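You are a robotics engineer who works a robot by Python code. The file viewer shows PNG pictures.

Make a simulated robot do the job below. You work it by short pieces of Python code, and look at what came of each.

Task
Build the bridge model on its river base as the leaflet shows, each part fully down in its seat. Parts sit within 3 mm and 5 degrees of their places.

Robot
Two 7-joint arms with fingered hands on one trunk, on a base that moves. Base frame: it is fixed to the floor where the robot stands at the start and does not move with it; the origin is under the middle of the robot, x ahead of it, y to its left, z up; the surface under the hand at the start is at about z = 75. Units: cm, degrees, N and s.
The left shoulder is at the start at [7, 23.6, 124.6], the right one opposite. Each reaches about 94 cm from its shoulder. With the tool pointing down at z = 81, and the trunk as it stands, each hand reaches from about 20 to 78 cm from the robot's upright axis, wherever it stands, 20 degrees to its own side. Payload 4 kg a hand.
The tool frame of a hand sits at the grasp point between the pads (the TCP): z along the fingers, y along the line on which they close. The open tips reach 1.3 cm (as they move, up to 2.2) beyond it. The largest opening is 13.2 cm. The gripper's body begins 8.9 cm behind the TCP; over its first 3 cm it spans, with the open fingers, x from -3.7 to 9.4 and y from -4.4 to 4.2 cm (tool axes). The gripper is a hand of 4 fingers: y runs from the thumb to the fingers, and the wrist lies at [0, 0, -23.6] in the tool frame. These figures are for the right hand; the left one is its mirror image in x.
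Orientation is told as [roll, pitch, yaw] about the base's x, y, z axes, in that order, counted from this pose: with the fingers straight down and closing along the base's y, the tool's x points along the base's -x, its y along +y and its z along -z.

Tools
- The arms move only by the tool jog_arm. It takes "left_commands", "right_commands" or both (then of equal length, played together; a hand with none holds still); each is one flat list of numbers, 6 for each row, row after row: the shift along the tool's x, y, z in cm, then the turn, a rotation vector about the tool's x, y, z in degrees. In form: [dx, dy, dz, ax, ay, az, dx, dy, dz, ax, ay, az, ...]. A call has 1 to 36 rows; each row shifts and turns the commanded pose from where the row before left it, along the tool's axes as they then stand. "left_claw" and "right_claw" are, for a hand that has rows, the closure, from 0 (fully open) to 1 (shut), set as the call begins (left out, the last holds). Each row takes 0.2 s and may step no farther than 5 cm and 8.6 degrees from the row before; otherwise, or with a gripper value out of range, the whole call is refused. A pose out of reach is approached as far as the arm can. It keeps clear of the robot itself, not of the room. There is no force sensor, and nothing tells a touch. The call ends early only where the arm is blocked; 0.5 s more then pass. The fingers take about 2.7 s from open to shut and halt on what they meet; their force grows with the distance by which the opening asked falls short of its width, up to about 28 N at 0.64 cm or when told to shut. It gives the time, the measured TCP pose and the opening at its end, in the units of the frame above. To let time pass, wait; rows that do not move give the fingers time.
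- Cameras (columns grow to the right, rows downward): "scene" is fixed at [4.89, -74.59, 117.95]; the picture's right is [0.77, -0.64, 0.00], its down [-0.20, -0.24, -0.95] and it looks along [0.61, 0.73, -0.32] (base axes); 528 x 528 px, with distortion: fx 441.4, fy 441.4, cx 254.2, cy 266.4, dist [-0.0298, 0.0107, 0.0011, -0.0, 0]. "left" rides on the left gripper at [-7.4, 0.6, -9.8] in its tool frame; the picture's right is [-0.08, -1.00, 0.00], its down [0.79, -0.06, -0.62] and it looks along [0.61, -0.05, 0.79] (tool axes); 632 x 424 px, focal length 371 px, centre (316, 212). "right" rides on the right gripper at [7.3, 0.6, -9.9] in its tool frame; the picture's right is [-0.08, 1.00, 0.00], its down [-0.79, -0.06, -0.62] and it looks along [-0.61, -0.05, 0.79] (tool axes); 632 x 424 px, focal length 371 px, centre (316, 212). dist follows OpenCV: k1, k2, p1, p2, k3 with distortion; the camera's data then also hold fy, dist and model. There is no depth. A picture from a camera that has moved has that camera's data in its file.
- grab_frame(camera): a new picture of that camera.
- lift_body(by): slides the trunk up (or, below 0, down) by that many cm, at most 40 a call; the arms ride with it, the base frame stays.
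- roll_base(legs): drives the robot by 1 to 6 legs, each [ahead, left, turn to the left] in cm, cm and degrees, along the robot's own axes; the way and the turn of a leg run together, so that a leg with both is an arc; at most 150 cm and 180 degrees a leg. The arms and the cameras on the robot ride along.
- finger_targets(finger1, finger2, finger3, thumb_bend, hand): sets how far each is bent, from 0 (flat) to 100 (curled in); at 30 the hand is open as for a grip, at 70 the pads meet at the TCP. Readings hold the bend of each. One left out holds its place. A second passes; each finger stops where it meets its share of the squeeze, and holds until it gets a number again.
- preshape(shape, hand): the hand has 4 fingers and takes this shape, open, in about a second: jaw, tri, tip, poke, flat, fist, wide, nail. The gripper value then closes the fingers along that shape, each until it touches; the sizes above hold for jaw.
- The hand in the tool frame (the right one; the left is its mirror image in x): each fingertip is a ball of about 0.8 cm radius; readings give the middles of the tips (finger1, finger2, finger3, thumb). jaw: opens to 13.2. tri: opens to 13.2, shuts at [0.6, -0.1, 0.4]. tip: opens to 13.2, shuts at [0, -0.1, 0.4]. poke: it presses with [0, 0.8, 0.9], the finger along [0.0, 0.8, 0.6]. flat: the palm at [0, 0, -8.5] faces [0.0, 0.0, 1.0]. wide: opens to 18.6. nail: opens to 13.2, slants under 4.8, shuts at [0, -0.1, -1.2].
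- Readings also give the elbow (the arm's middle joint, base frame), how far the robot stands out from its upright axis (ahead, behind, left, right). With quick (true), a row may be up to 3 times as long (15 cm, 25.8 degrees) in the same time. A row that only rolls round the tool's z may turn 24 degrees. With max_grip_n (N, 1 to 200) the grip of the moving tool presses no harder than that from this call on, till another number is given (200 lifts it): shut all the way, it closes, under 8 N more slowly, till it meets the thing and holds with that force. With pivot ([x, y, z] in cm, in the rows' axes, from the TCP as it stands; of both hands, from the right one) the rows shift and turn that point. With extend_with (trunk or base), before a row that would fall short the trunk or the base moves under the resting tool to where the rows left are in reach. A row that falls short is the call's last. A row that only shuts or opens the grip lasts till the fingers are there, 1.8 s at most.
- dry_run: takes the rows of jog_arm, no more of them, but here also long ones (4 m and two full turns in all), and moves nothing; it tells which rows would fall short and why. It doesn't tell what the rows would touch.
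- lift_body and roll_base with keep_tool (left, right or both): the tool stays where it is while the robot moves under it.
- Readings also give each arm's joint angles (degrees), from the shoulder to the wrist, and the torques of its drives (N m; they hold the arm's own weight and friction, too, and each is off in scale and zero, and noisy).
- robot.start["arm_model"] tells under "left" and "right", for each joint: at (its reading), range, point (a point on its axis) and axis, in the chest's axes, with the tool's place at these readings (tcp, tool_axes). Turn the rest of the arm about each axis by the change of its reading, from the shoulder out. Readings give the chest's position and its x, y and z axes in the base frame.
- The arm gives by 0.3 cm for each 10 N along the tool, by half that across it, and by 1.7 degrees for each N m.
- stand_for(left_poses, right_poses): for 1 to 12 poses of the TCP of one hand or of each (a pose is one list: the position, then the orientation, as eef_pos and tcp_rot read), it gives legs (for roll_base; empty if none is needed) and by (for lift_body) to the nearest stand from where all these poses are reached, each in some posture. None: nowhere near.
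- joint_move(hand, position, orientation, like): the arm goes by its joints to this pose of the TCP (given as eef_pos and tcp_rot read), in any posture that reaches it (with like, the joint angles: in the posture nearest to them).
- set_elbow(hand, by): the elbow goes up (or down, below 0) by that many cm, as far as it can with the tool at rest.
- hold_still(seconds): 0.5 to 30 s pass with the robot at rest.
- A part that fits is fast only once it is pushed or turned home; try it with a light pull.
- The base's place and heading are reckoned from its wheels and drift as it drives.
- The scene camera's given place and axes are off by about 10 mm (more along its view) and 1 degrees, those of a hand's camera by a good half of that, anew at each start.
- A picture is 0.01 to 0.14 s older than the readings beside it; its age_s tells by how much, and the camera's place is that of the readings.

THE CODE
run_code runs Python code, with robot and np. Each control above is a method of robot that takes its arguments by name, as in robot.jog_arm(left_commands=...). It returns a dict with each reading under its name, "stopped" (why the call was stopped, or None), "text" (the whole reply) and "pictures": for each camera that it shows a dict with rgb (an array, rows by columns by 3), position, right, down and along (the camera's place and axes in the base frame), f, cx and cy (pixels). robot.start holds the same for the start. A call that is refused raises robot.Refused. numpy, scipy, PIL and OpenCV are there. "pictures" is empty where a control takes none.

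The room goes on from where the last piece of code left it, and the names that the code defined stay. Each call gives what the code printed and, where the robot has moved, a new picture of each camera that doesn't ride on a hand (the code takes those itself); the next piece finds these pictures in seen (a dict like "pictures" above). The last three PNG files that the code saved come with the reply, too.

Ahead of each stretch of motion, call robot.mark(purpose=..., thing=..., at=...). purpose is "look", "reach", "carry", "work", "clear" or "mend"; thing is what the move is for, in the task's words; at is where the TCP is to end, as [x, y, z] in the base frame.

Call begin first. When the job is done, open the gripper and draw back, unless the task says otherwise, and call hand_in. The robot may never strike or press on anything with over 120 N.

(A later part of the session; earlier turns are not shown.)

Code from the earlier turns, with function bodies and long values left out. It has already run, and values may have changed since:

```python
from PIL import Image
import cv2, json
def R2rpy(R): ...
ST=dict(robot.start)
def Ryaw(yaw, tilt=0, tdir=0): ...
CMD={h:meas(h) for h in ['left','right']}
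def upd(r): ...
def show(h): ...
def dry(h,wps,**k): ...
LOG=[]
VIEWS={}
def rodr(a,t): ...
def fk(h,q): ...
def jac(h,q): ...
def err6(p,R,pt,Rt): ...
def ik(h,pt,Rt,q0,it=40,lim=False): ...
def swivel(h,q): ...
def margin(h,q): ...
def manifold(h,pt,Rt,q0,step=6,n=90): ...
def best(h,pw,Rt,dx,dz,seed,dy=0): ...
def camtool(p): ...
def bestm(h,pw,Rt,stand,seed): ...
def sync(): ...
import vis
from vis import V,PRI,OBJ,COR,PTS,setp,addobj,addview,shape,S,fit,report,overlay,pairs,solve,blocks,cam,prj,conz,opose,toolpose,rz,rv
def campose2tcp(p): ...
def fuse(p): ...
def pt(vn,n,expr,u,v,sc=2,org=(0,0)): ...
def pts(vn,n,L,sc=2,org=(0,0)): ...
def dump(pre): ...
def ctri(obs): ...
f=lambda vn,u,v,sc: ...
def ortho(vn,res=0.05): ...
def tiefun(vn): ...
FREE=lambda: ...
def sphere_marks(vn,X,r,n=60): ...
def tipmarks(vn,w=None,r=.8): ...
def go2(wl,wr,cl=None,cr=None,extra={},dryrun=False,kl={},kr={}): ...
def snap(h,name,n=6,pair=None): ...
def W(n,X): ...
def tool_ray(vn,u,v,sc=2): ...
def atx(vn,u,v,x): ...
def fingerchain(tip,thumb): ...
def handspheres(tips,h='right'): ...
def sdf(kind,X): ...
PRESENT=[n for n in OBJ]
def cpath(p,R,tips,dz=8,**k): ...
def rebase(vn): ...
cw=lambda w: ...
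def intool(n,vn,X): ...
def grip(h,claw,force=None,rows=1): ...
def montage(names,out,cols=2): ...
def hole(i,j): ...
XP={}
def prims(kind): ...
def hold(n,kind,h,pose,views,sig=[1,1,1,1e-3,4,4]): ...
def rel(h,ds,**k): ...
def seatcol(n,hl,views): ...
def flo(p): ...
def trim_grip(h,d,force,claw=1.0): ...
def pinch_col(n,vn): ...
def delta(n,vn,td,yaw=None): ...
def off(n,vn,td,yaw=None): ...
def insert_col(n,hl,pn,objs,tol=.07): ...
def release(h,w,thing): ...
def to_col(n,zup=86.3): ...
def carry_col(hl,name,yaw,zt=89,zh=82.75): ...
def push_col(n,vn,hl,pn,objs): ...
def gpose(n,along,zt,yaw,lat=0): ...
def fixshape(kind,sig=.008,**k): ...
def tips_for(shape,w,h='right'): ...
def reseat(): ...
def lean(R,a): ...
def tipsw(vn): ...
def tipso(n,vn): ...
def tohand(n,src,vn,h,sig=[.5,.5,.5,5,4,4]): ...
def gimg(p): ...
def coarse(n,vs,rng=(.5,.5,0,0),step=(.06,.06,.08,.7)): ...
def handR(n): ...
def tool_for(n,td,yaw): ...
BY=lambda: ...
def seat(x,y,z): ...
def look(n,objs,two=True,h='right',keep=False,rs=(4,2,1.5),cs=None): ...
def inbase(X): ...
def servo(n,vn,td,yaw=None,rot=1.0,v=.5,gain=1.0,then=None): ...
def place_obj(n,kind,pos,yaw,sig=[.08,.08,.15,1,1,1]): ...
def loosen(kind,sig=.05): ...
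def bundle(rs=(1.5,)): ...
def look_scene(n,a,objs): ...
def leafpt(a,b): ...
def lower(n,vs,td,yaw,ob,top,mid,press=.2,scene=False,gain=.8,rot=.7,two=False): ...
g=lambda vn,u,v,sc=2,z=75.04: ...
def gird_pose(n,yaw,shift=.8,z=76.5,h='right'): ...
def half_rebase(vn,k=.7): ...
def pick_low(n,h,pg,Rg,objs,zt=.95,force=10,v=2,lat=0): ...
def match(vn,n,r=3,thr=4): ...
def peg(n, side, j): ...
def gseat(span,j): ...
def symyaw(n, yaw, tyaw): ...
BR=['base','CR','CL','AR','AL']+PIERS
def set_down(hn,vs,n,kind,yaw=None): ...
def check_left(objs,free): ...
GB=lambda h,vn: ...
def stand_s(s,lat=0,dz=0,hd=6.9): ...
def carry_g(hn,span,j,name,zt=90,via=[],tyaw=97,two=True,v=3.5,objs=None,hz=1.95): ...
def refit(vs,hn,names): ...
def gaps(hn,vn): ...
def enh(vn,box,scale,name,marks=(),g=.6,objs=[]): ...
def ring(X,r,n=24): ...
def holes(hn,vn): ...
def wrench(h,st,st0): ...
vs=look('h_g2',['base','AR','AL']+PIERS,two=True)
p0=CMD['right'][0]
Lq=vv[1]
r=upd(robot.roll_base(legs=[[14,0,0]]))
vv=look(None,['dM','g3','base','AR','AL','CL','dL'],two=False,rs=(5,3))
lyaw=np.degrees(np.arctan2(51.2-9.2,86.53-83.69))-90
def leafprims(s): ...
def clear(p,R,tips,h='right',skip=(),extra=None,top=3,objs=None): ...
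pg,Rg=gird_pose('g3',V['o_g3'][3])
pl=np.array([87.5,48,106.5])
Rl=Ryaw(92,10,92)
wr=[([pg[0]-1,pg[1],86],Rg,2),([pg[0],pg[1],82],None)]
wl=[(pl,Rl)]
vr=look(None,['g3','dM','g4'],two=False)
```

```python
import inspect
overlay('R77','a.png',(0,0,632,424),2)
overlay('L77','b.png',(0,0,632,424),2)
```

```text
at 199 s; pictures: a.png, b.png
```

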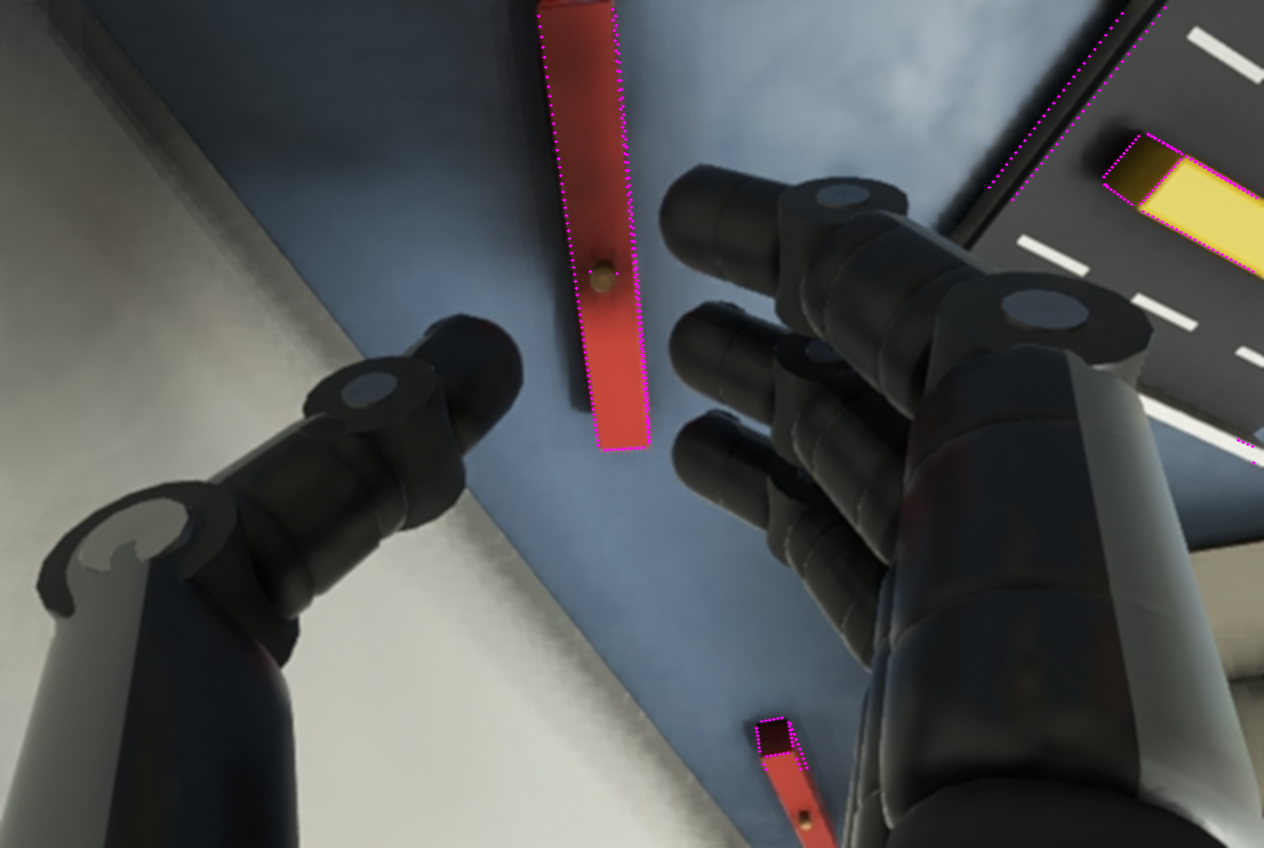

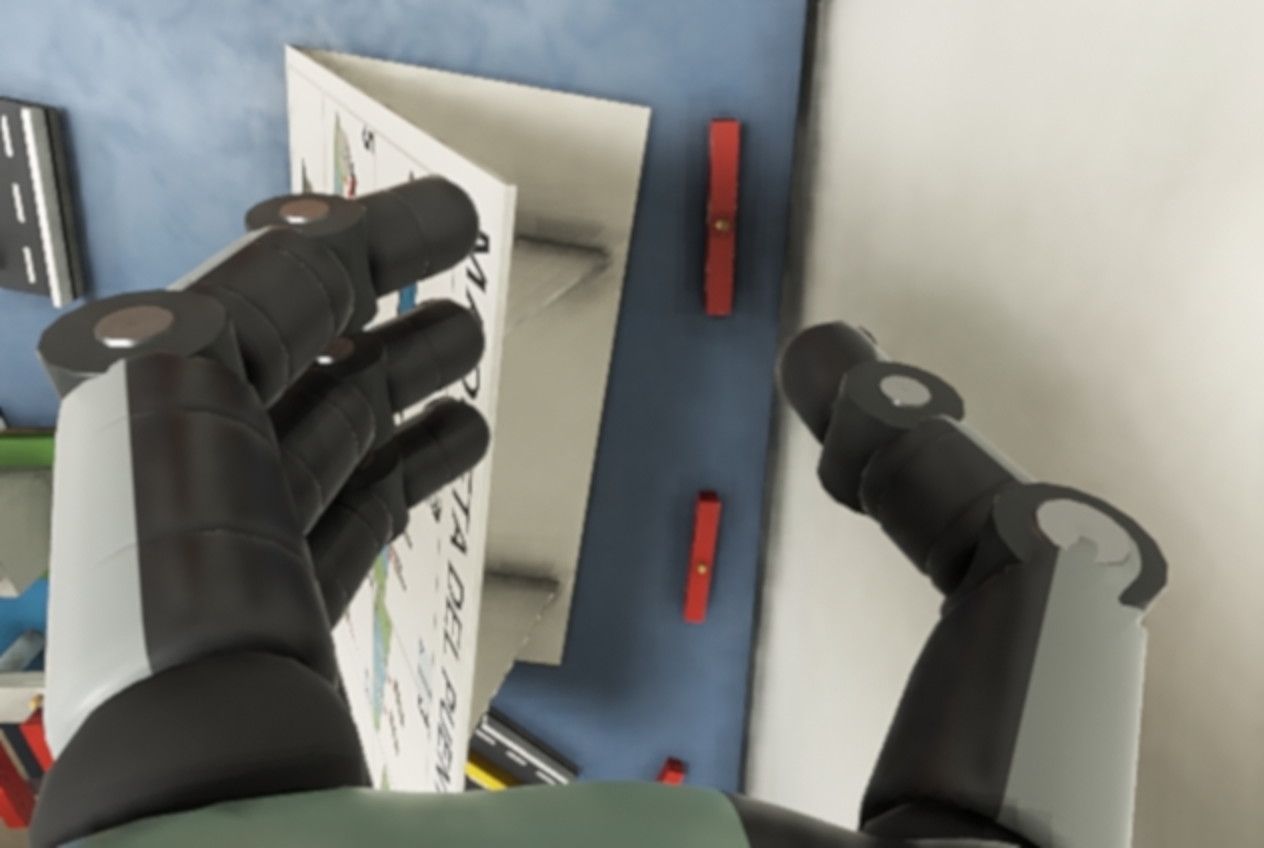

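```python
half_rebase(vr[0]); vs=pick_low('g3','right',pg,Rg,['dM','g4'])
```

```text
right pos [96.53 -8.73 76.54] rot [-0.4  0.2 78. ] w 2.44 | err [ 0.06 -0.01  0.04] [-0.28 -0.35  0.  ] q [  87.   13. -126.   50.  -58.   20.  -27.] elb [ 73. -20. 121.] t 201.3
R78 g3 191/0.28; dM 23/0.83
R78 v [-0.05 -0.05  0.03 -0.02  0.1  -0.05] tool-cmd [-0.06 -0.04  0.02] [-0.29 -0.15 -0.  ]
[[-3.17  2.02  1.01]
 [-0.87  2.08  1.05]
 [ 1.4   1.97  0.93]
 [-0.82 -2.14  1.1 ]]
right pos [96.52 -8.73 76.56] rot [-0.4  0.2 78. ] w 0.88 | err [ 0.05 -0.01  0.06] [-0.28 -0.35  0.  ] q [  87.   13. -126.   50.  -58.   19.  -27.] elb [ 73. -20. 121.] t 202.7
[[2.25, 1.33, 0.52], [-0.08, 1.27, 0.5], [-2.32, 1.28, 0.56], [-0.03, -1.37, 0.39]] [67.0, 67.0, 67.0, 68.0]
R79 dM 25/0.93
R79 v [-0.02  0.02  0.03 -0.    0.02 -0.01] tool-cmd [-0.04  0.03  0.04] [-0.26 -0.24  0.03]
in hand from table [ 0.78 -0.04 -1.5  -0.03  0.29 -0.2 ]
[ 0.86 -0.04 -1.49 -0.58 -1.51 -0.31] [0.02 0.01 0.03 0.07 0.56 0.25]
R79 h_g3 166/0.21
[[-3.12  1.31  1.02]
 [-0.79  1.27  1.03]
 [ 1.45  1.31  0.96]
 [-0.81 -1.37  1.07]]
at 203 s; pictures: scene, a.png
```

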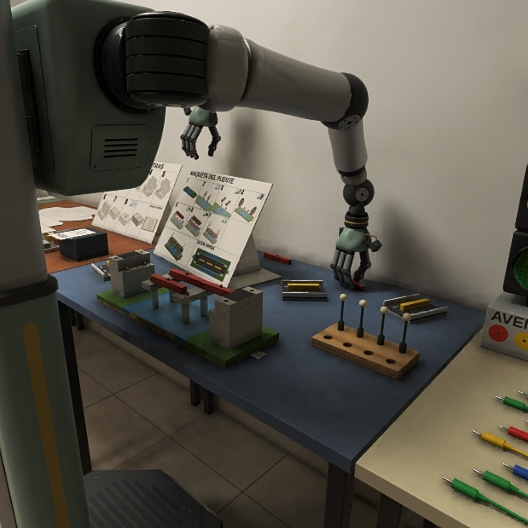

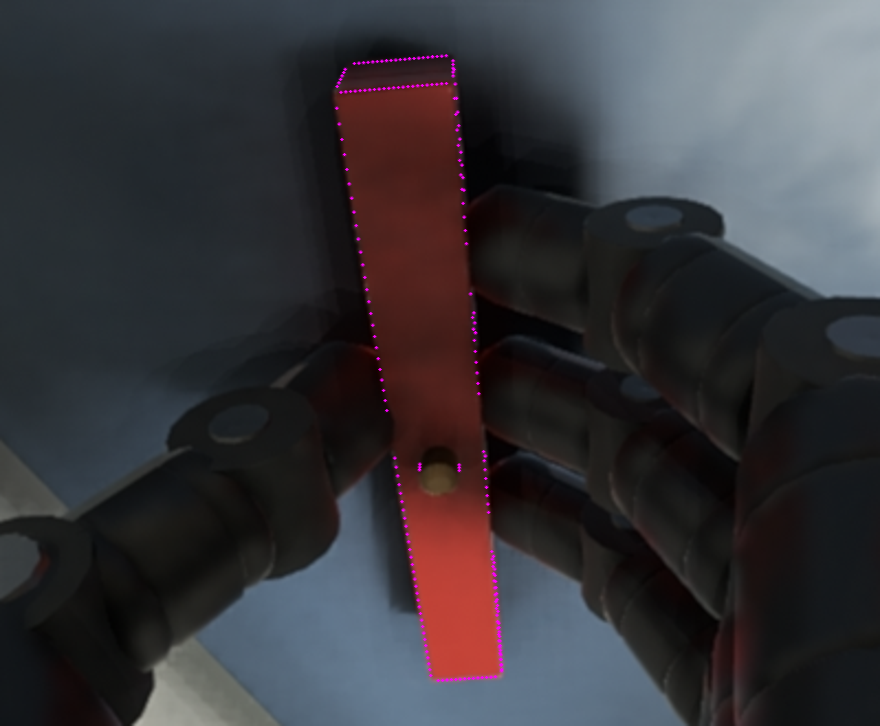

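```python
sd,sy=gseat('R',1); sy=symyaw('h_g3',sy,97); pt_,Rt_=tool_for('h_g3',sd,sy); print(pt_,R2rpy(Rt_))
q0=ST['right_joint angles']; print(q0, ST['chest'] if 'chest' in ST else [k for k in ST])
for dz in (6,9,12,15):
    print(dz,[ (round(float(m),1), None if q is None else np.round(q).tolist()) for m,q in [bestm('right',pt_+[0,0,z],Rt_,(28.0,3.33,7.0,dz),q0) for z in (0,7)]])
print([t for t in LOG[-14:] if 'trunk' in t][:3])
```

```text
peg distance 9.381 [-15.67   2.45   6.4 ] [-6.29  2.46  6.41]
[49.59 -9.08 84.69] [ 1.51  0.31 97.88]
[86.6, 13.4, -126.2, 50.1, -57.8, 19.4, -27.4] ['stopped', 'text', 'clock', 'left_eef_pos', 'left_tcp_rot', 'left_width', 'left_shape', 'left_bend', 'left_fingertips', 'left_joint angles', 'left_joint torques', 'left_elbow', 'right_eef_pos', 'right_tcp_rot', 'right_width', 'right_shape', 'right_bend', 'right_fingertips', 'right_joint angles', 'right_joint torques', 'right_elbow', 'trunk travel left (down, up)', 'robot x, y, heading', 'stands out', 'chest position', 'chest axes', 'pictures', 'arm_model', "left joints allow a turn about the tool's z of", "right joints allow a turn about the tool's z of"]
6 [(-0.2, [70.0, 29.0, -115.0, 144.0, -84.0, -36.0, 26.0]), (-10.1, [129.0, -22.0, -157.0, 154.0, -5.0, -27.0, 33.0])]
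9 [(4.8, [71.0, 29.0, -121.0, 139.0, -75.0, -40.0, 19.0]), (-6.4, [113.0, -7.0, -151.0, 150.0, -28.0, -30.0, 33.0])]
12 [(9.9, [67.0, 30.0, -122.0, 134.0, -71.0, -43.0, 11.0]), (-1.8, [72.0, 28.0, -114.0, 146.0, -85.0, -34.0, 28.0])]
15 [(15.1, [63.0, 31.0, -123.0, 129.0, -65.0, -45.0, 3.0]), (3.1, [72.0, 28.0, -121.0, 141.0, -77.0, -39.0, 21.0])]
["clock: 180.2\nleft_eef_pos: [53.98, 41.25, 90.97]\nleft_tcp_rot: [-0.3, 22.1, 97.2]\nleft_width: 13.18\nleft_shape: jaw\nleft_bend: [30.0, 30.0, 30.0, 25.0]\nleft_fingertips: [[-2.32, 7.43, 0.57], [0.04, 7.34, 0.51], [2.3, 7.46, 0.55], [0.0, -7.61, 0.39]]\nleft_joint angles: [112.2, 75.8, -123.5, 111.6, -63.6, 18.3, -53.3]\nleft_joint torques: [17.4, -3.03, 7.27, -0.41, 0.43, 0.2, -0.07]\nleft_elbow: [25.11, 60.24, 126.82]\nright_eef_pos: [84.03, -18.31, 78.35]\nright_tcp_rot: [0.0, 0.0, -14.9]\nright_width: 0.9\nright_shape: jaw\nright_bend: [68.0, 68.0, 68.0, 66.0]\nright_fingertips: [[2.33, 1.17, 0.52], [0.02, 1.23, 0.55], [-2.33, 1.33, 0.46], [0.01, -1.47, 0.47]]\nright_joint angles: [84.9, 21.1, -116.8, 45.0, -65.3, 16.1, 50.5]\nright_joint torques: [23.49, -0.07, 5.99, -2.03, -0.11, 0.02, 0.08]\nright_elbow: [57.89, -26.69, 119.9]\nright joints allow a turn about the tool's z of: [140.0, -240.0]\ntrunk travel left (down, up): [-72.4, 21.6]\nrobot x, y, heading: [14.03, 1.59, 6.9]\nstands out: [72.3, 28.8, 64.2, 41.3]\nchest position: [14.58, 2.02, 124.29]\nchest axes: [[0.9926, 0.1213, -0.0038], [-0.1213, 0.9926, -0.0008], [0.0036, 0.0012, 1.0]]", "clock: 185.2\nleft_eef_pos: [53.97, 41.28, 90.96]\nleft_tcp_rot: [-0.3, 22.2, 97.2]\nleft_width: 13.18\nleft_shape: jaw\nleft_bend: [30.0, 30.0, 30.0, 25.0]\nleft_fingertips: [[-2.32, 7.43, 0.57], [0.04, 7.34, 0.51], [2.3, 7.46, 0.55], [0.0, -7.61, 0.39]]\nleft_joint angles: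 [112.0, 75.6, -123.6, 111.3, -63.3, 18.3, -53.3]\nleft_joint torques: [17.42, -3.15, 7.07, -0.48, 0.43, 0.18, -0.08]\nleft_elbow: [24.64, 60.16, 126.88]\nright_eef_pos: [54.24, -7.95, 86.85]\nright_tcp_rot: [-0.2, -0.2, 97.4]\nright_width: 0.9\nright_shape: jaw\nright_bend: [68.0, 68.0, 68.0, 66.0]\nright_fingertips: [[2.33, 1.17, 0.52], [0.09, 1.03, 0.55], [-2.33, 1.33, 0.46], [0.01, -1.47, 0.47]]\nright_joint angles: [103.2, 33.6, -119.6, 128.0, -65.6, -4.8, 0.0]\nright_joint torques: [16.04, -1.22, 7.22, 0.72, -0.17, 0.06, -0.05]\nright_elbow: [55.76, -34.03, 130.14]\nright joints allow a turn about the tool's z of: [170.0, -170.0]\ntrunk travel left (down, up): [-72.4, 21.6]\nrobot x, y, heading: [14.03, 1.59, 6.9]\nstands out: [53.3, 28.8, 64.2, 48.2]\nchest position: [14.34, 2.1, 124.56]\nchest axes: [[0.9926, 0.1213, -0.0031], [-0.1213, 0.9926, -0.001], [0.0029, 0.0014, 1.0]]", "clock: 186.1\nleft_eef_pos: [53.98, 41.27, 90.96]\nleft_tcp_rot: [-0.3, 22.2, 97.2]\nleft_width: 13.18\nleft_shape: jaw\nleft_bend: [30.0, 30.0, 30.0, 25.0]\nleft_fingertips: [[-2.32, 7.43, 0.57], [0.04, 7.34, 0.51], [2.3, 7.46, 0.55], [0.0, -7.61, 0.39]]\nleft_joint angles: [112.0, 75.6, -123.6, 111.3, -63.3, 18.3, -53.3]\nleft_joint torques: [17.74, -2.83, 7.17, -0.31, 0.41, 0.16, -0.06]\nleft_elbow: [24.64, 60.16, 126.88]\nright_eef_pos: [54.5, -8.43, 86.32]\nright_tcp_rot: [0.3, 0.5, 97.1]\nright_width: 0.9\nright_shape: jaw\nright_bend: [68.0, 68.0, 68.0, 66.0]\nright_fingertips: [[2.33, 1.17, 0.52], [0.09, 1.03, 0.55], [-2.33, 1.33, 0.46], [0.01, -1.47, 0.47]]\nright_joint angles: [102.8, 33.7, -120.0, 127.4, -65.7, -4.7, -0.3]\nright_joint torques: [15.77, -0.79, 7.37, 0.69, -0.16, -0.02, 0.01]\nright_elbow: [55.44, -33.73, 129.73]\nright joints allow a turn about the tool's z of: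 [170.0, -170.0]\ntrunk travel left (down, up): [-72.4, 21.6]\nrobot x, y, heading: [14.03, 1.59, 6.9]\nstands out: [53.3, 28.8, 64.2, 48.3]\nchest position: [14.35, 2.09, 124.56]\nchest axes: [[0.9926, 0.1213, -0.0031], [-0.1213, 0.9926, -0.001], [0.003, 0.0013, 1.0]]"]
at 203 s; pictures: none, as the robot has not moved
```

```python
print(S('girder'))
print(V['o_wall'],V['o_leaflet'],OBJ['wall'],OBJ['leaflet']['kind'],V['o_g4'],OBJ['g4']['views'])
A=conz('L77',724/2,121/2,76.6);B=conz('L77',718/2,314/2,76.6);P=conz('L77',722/2,226/2,77.0)
print(A,B,P,np.linalg.norm(A-B),np.degrees(np.arctan2(*(A-B)[[1,0]])))
for u,v in [(708,500),(695,621),(702,569)]: print('g4',conz('L77',u/2,v/2,76.6))
for u,v in [(808,10),(790,220),(755,620),(742,780)]: print('edge',conz('L77',u/2,v/2,75.04), conz('L77',u/2,v/2,75.04)@[.992,.126,0])
for u,v in [(651,108),(560,664),(288,46)]: print('plate',conz('L77',u/2,v/2,75.2))
enh('L77','a.png',(300,0,440,400),4) if 0 else None
im=VIEWS['L77']['rgb'][0:400,290:450].astype(float); im=(255*(im/255)**.6).astype(np.uint8)
Image.fromarray(im).resize((640,1600),Image.BICUBIC).save('a.png')
```

```text
{'a': np.float64(5.395520474325982), 'b': np.float64(0.6917882250373382), 'h': np.float64(1.5450089474222761), 'pr': np.float64(0.3043899167497271), 'ph': np.float64(0.4394260638242676)}
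[101.48  12.93   0.     7.26   0.     0.  ] [67.8   9.6   0.   -3.87  0.    0.  ] {'kind': 'wall', 'views': [], 'hand': None} leafl [96.3  20.1   0.   91.97  0.    0.  ] ['R2', 'S0', 'Sx', 'R77', 'R78', 'R79']
[92.74 49.74 76.6 ] [94.26 39.02 76.6 ] [93.53 44.33 77.  ] 10.826193874612928 98.0836361661175
g4 [95.86 25.69 76.6 ]
g4 [96.68 14.73 76.6 ]
g4 [96.41 19.71 76.6 ]
edge [96.37 55.41 75.04] 102.58076436462686
edge [97.77 44.7  75.04] 102.61608217462765
edge [101.72  13.9   75.04] 102.66144943538939
edge [104.25  -5.08  75.04] 102.78028865910906
plate [88.85 49.82 75.2 ]
plate [86.85  7.77 75.2 ]
plate [69.55 50.62 75.2 ]
at 203 s; pictures: a.png
```

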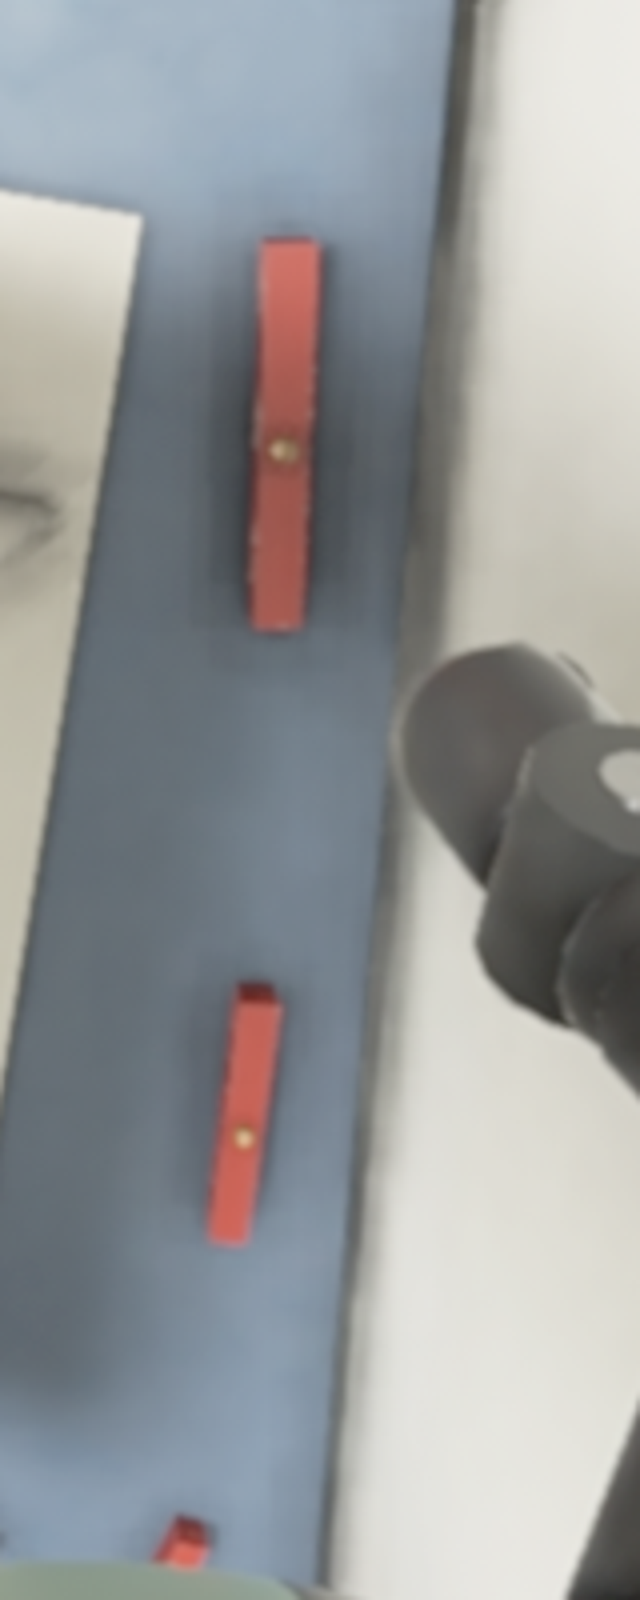

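```python
print([k for k in VIEWS if k.startswith('S')])
p=VIEWS['S0']; im=p['rgb'].astype(float); im=(255*np.clip(im/255*1.6,0,1)**.6).astype(np.uint8)
Image.fromarray(im).resize((1584,1584),Image.BICUBIC).save('a.png')
n_=np.array([.992,.126,0]); t_=np.array([-.126,.992,0])
for c in (102.5,105,110):
    print(c,[np.round(prj(cam('S0'),n_*c+t_*s)).tolist() for s in (-20,0,40,80,120,160)])
```

```text
['S0', 'S1', 'S2', 'S3', 'S36', 'S38', 'S42', 'S44', 'Sx', 'Sy']
102.5 [[343.0, 487.0], [296.0, 458.0], [220.0, 411.0], [163.0, 375.0], [118.0, 347.0], [82.0, 324.0]]
105 [[347.0, 483.0], [300.0, 454.0], [225.0, 408.0], [167.0, 373.0], [122.0, 345.0], [86.0, 323.0]]
110 [[355.0, 474.0], [308.0, 447.0], [233.0, 403.0], [176.0, 369.0], [130.0, 342.0], [94.0, 320.0]]
at 203 s; pictures: a.png
```

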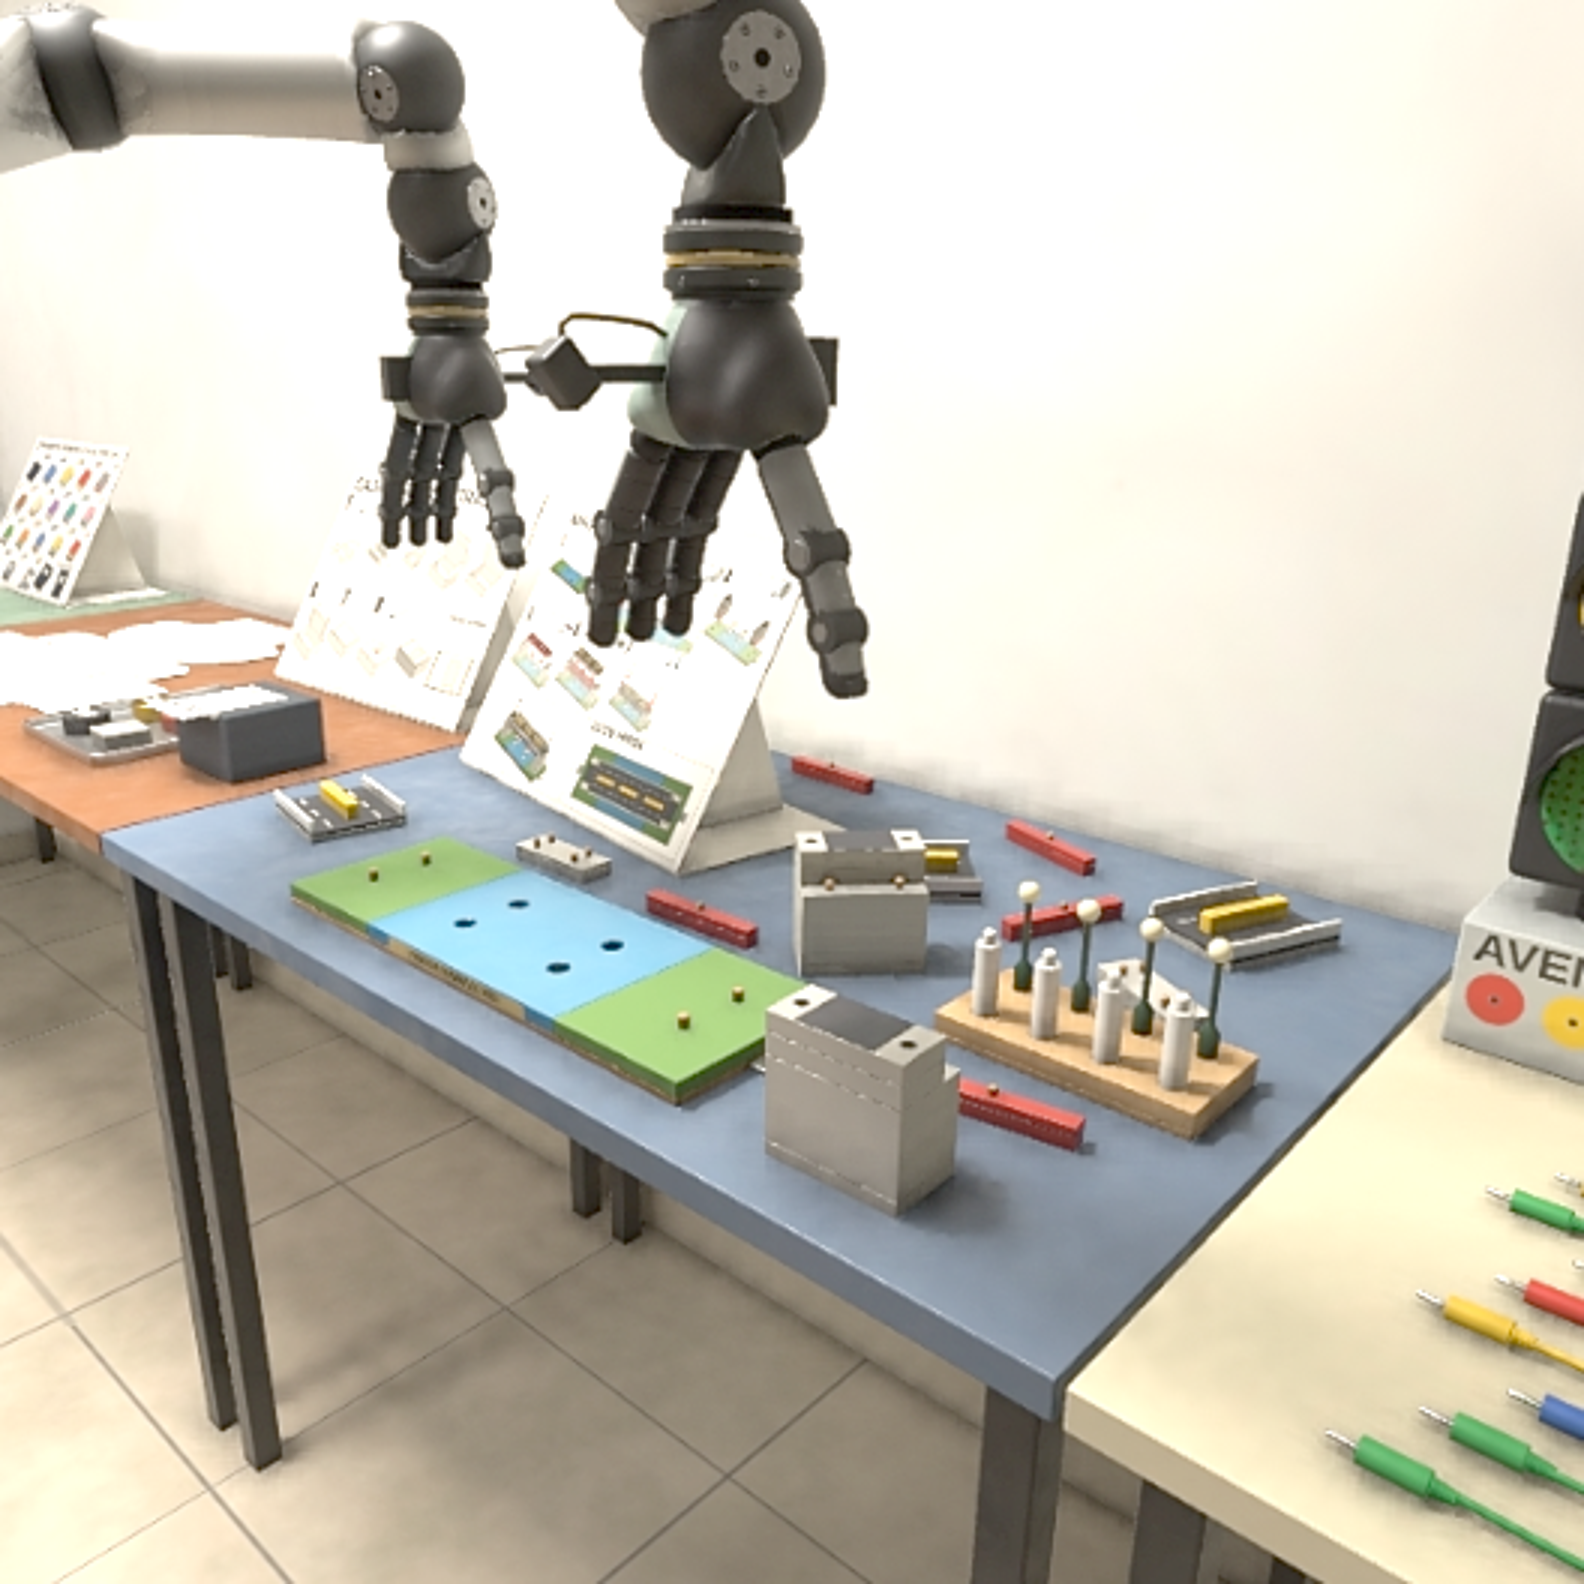

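```python
acc=np.mean([VIEWS[k]['rgb'].astype(float) for k in ['S0']],0)
box=(110,335,390,515); sc=6
im=acc[box[1]:box[3],box[0]:box[2]]; im=(255*np.clip((im-20)/130,0,1)).astype(np.uint8)
I=np.array(Image.fromarray(im).resize(((box[2]-box[0])*sc,(box[3]-box[1])*sc),Image.BICUBIC))
for c,col in ((102.5,(255,0,0)),(105,(0,200,0)),(107.5,(0,0,255))):
    for s in np.arange(-40,100,6):
        q=prj(cam('S0'),n_*c+t_*s); cv2.circle(I,(int((q[0]-box[0]+.5)*sc),int((q[1]-box[1]+.5)*sc)),2,col,-1)
Image.fromarray(I).save('a.png')
for u,v in [(626,1243),(640,1237),(262,1470),(585,1218),(598,1212)]:
    X=conz('S0',u/3-.33,v/3-.33,0); print(X,X@n_,X@t_)
for u,v in [(1050,1380),(105,838),(1455,935),(790,755)]:
    X=conz('S0',u/3-.33,v/3-.33,75.04); print('table',X,X@n_,X@t_)
```

```text
[91.4  54.01  0.  ] 97.4750107456443 42.064662905089044
[93.67 53.86 -0.  ] 99.7091713639771 41.625189906499074
[37.44 46.85  0.  ] 43.046829803937825 41.7591716768821
[90.09 62.4   0.  ] 97.23589490001855 50.548246046076656
[92.31 62.39  0.  ] 99.43449150628003 50.26146622574135
table [ 45.27 -48.49  75.04] 38.79385753511603 -53.804939545473715
table [32.72 49.74 75.04] 38.728560606774714 45.217289896678345
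table [107.65 -39.12  75.04] 101.86501054541122 -52.36734825040801
table [99.27 30.05 75.04] 102.2641243258948 17.305454883485993
at 203 s; pictures: a.png
```

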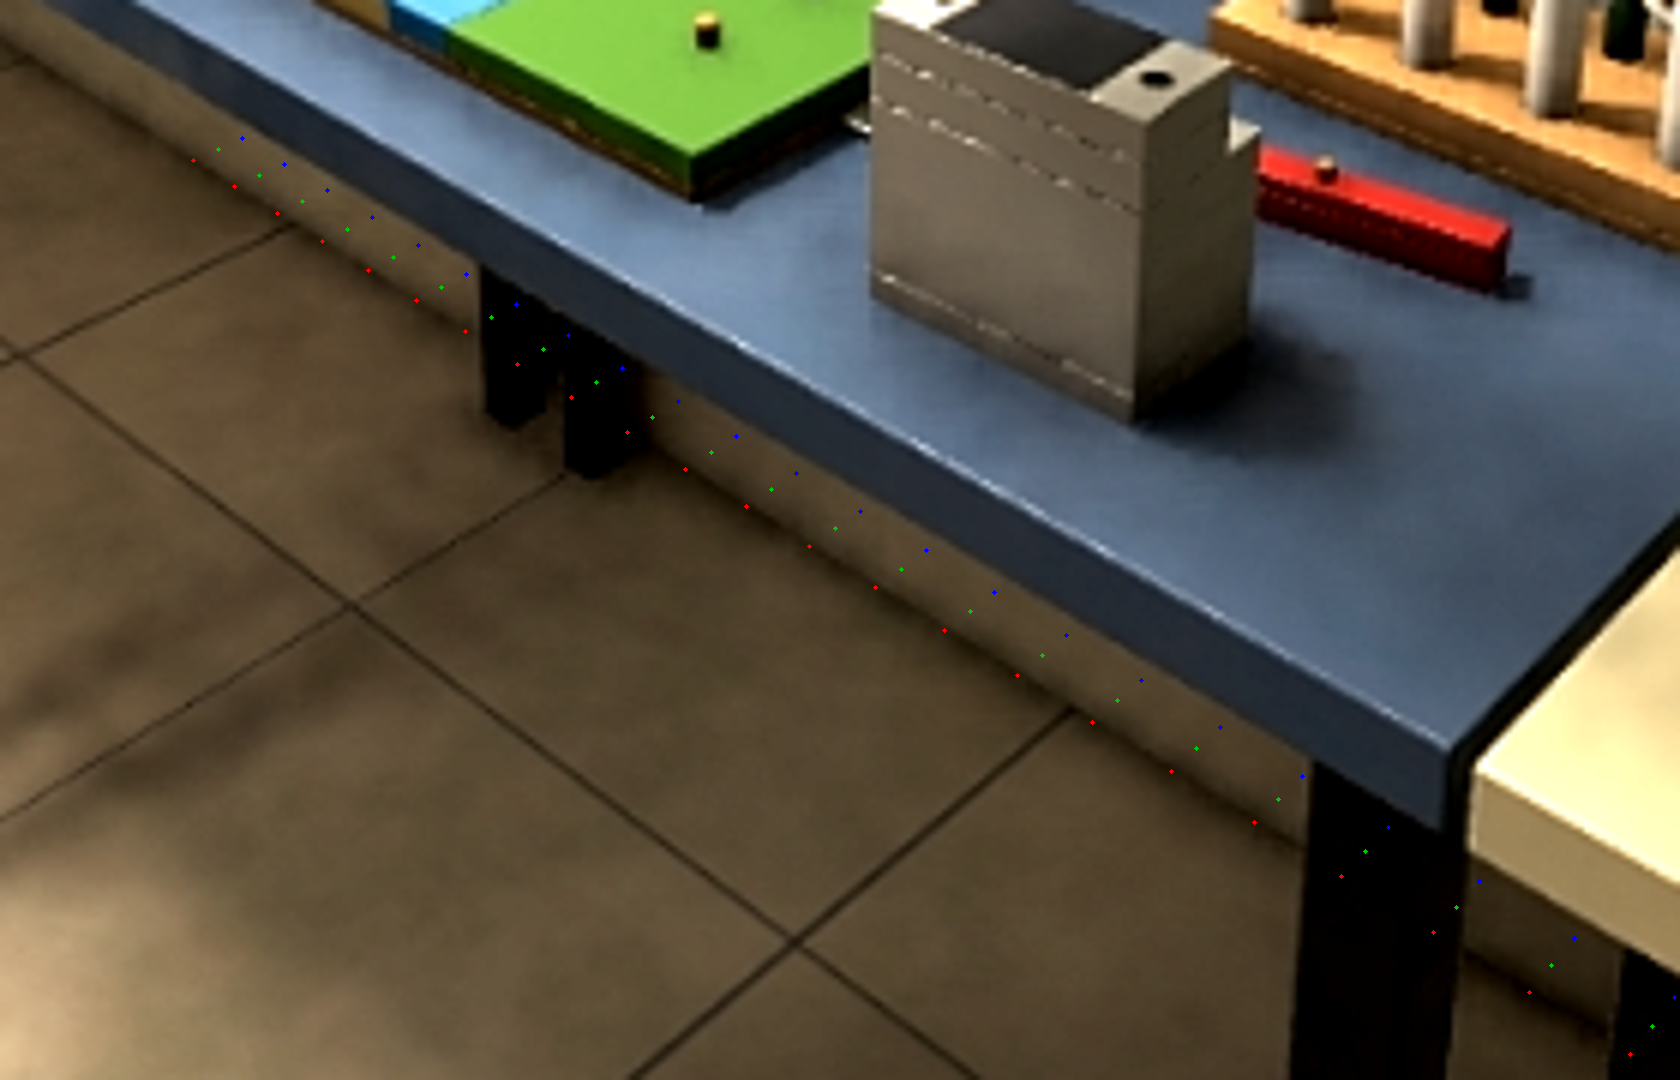

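```python
addobj('g6','girder',[93.5,44.38,0,98.1,0,0],['L77']); PRESENT.append('g6')
OBJ['g4']['views']=[v for v in OBJ['g4']['views'] if v not in('R78','R79')]+['L77']
fit(pairs(None,['g4','g6']),['o_g4','o_g6','v_L77'],rs=(3,2,1.5)); report(pairs(None,['g4','g6'])); print(V['o_g4'],V['o_g6'],V['v_L77'])
print(ST['left_fingertips'],ST['left_bend'],ST['left_joint angles'],ST['left_elbow'])
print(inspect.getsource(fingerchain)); print(vis.prims('leafl')); print(vis.prims('wall'))
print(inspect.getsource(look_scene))
p=snap('scene','S79',10) if 0 else None
ims=[robot.grab_frame(camera='scene')['pictures']['scene']['rgb'].astype(float) for i in range(10)]; SC=np.mean(ims,0)
im=SC[90:310,80:400]; im=(255*np.clip(im/255,0,1)**.75).astype(np.uint8)
Image.fromarray(im).resize((320*6,220*6),Image.BICUBIC).save('a.png')
print([ (k,np.round(cam(k)[0],1).tolist()) for k in VIEWS if k[0]=='L'][:80])
```

```text
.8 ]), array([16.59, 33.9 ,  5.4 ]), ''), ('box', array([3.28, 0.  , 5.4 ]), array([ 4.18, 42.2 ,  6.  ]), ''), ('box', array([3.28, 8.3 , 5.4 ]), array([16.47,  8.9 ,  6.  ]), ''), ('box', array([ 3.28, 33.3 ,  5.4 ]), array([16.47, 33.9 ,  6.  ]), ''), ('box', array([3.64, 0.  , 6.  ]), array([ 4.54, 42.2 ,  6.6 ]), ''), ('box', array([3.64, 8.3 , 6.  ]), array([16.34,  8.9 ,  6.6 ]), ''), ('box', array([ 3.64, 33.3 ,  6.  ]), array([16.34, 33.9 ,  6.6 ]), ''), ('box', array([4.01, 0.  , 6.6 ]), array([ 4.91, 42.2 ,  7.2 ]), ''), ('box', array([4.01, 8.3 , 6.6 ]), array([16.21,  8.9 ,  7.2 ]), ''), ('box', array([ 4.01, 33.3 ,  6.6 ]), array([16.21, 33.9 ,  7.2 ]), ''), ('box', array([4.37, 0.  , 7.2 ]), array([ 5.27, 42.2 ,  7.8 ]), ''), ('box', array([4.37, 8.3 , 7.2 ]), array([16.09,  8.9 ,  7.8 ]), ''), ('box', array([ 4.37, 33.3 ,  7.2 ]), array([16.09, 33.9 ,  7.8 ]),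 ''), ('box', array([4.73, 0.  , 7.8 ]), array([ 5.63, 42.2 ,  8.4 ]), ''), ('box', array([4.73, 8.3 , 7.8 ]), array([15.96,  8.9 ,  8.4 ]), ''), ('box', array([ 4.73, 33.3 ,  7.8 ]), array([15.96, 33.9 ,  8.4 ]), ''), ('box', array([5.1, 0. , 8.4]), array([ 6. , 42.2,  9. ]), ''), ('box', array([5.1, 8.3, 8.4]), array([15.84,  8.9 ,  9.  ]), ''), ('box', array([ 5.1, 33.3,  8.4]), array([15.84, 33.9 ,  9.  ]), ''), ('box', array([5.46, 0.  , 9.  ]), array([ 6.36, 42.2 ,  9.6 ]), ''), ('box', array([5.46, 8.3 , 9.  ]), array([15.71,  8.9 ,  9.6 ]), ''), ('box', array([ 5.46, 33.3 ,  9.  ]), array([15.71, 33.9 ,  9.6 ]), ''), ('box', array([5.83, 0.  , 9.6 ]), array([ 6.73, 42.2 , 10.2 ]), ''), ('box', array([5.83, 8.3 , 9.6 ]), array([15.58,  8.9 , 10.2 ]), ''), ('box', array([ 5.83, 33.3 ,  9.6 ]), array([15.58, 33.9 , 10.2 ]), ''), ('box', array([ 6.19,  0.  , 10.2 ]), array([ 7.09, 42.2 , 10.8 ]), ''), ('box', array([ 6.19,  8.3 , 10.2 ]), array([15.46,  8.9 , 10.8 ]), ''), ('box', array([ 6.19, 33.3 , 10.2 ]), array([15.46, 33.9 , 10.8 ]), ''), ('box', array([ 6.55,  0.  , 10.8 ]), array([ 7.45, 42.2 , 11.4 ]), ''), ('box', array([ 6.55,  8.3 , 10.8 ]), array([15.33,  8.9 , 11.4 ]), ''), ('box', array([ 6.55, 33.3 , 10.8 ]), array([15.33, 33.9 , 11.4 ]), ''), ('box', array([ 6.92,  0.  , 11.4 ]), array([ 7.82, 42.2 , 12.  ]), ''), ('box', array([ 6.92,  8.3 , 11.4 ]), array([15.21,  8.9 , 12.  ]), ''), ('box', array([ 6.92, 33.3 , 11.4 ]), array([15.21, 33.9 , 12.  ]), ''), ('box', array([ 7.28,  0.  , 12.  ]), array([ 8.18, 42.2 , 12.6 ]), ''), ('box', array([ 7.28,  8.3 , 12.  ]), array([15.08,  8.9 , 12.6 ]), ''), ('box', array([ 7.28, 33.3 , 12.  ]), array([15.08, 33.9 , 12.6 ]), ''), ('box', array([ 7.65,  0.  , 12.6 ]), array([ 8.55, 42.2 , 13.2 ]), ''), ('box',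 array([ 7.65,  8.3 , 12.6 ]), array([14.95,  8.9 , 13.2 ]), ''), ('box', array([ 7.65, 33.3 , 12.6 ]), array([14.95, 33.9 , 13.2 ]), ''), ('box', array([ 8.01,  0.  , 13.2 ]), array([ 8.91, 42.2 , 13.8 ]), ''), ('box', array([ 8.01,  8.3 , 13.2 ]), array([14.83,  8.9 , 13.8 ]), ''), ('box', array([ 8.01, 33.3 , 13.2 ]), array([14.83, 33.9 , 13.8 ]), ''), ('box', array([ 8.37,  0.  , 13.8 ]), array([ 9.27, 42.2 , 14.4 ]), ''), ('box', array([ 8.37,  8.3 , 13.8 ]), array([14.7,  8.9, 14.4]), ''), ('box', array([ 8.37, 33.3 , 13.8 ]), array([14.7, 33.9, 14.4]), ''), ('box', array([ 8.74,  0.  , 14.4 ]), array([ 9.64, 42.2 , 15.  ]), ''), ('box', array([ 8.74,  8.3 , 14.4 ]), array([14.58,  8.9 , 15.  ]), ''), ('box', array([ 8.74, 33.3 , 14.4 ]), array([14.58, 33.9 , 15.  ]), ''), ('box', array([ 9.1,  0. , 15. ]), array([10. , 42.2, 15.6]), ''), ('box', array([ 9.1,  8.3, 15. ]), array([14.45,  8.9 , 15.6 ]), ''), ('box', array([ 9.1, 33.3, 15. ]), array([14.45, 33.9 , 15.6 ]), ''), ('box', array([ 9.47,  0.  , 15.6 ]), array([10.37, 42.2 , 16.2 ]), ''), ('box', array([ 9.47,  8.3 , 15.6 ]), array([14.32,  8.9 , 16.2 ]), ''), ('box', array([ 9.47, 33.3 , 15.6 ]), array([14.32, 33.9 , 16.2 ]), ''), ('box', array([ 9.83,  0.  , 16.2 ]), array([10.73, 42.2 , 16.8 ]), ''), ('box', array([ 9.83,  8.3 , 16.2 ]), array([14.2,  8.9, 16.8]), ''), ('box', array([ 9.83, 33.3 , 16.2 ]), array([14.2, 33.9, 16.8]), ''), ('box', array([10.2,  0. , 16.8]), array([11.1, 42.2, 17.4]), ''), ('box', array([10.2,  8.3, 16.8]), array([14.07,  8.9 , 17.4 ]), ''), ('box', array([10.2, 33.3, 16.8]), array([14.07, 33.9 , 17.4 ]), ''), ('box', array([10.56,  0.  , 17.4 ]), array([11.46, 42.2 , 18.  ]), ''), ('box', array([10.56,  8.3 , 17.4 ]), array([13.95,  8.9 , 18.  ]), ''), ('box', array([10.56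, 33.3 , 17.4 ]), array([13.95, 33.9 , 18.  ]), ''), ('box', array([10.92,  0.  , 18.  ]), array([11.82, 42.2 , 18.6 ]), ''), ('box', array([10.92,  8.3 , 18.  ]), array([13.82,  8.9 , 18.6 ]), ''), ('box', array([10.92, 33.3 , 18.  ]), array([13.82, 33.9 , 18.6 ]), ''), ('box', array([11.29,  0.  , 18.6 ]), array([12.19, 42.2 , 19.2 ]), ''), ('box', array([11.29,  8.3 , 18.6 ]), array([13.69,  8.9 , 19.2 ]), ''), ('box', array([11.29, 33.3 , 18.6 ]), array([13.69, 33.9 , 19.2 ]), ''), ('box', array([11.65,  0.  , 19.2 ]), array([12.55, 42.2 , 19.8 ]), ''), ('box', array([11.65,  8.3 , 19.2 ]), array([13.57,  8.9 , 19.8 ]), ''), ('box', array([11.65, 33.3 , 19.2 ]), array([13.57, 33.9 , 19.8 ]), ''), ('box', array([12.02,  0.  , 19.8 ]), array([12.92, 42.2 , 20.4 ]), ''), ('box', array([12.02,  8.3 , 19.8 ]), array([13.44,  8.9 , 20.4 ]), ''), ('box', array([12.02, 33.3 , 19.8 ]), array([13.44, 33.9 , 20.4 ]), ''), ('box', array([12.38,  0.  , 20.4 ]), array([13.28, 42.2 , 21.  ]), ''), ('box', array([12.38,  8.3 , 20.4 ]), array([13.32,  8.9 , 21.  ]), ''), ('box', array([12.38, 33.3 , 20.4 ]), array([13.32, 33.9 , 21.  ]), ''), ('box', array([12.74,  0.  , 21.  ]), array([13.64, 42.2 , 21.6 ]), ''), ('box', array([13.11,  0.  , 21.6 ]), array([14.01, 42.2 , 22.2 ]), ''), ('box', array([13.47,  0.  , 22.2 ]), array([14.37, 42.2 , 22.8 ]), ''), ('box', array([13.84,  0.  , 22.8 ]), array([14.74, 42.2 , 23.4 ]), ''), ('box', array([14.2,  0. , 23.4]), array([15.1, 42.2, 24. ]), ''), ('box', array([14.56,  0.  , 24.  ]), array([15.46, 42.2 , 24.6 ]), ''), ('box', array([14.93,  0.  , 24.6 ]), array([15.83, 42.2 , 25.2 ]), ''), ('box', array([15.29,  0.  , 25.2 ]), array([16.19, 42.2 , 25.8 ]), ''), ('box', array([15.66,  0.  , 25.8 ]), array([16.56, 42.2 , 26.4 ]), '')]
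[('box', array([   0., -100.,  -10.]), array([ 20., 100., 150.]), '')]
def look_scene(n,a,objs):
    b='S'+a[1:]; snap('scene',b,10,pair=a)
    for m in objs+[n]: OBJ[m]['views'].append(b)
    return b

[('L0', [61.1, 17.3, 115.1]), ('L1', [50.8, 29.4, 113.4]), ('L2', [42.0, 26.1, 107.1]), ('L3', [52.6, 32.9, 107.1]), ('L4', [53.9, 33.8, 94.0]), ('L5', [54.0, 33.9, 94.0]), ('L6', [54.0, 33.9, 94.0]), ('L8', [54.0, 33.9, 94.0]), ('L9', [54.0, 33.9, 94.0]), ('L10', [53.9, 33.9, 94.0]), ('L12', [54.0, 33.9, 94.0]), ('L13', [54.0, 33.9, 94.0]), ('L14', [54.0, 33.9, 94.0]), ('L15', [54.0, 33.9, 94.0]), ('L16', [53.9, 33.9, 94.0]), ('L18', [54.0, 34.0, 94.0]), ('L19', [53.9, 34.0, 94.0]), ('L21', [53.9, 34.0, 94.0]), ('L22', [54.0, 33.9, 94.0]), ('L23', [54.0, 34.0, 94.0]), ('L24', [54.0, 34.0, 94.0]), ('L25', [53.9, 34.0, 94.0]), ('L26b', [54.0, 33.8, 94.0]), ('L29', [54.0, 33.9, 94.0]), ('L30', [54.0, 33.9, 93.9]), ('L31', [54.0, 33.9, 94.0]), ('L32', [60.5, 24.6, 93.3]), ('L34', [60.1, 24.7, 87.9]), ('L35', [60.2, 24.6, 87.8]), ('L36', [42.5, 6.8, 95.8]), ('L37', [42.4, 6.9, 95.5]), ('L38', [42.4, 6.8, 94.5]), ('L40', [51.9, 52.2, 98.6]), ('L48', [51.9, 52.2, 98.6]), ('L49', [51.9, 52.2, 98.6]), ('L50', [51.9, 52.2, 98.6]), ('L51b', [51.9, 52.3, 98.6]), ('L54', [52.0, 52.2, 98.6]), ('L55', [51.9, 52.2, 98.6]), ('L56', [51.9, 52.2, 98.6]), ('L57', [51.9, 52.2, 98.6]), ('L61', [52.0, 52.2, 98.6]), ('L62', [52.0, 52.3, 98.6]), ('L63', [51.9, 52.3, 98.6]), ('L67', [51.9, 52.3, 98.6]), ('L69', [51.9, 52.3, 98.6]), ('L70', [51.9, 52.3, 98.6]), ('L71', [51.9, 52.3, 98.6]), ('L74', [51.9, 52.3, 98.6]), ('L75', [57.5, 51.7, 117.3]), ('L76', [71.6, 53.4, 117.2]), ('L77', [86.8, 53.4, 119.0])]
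at 203 s; pictures: a.png
```

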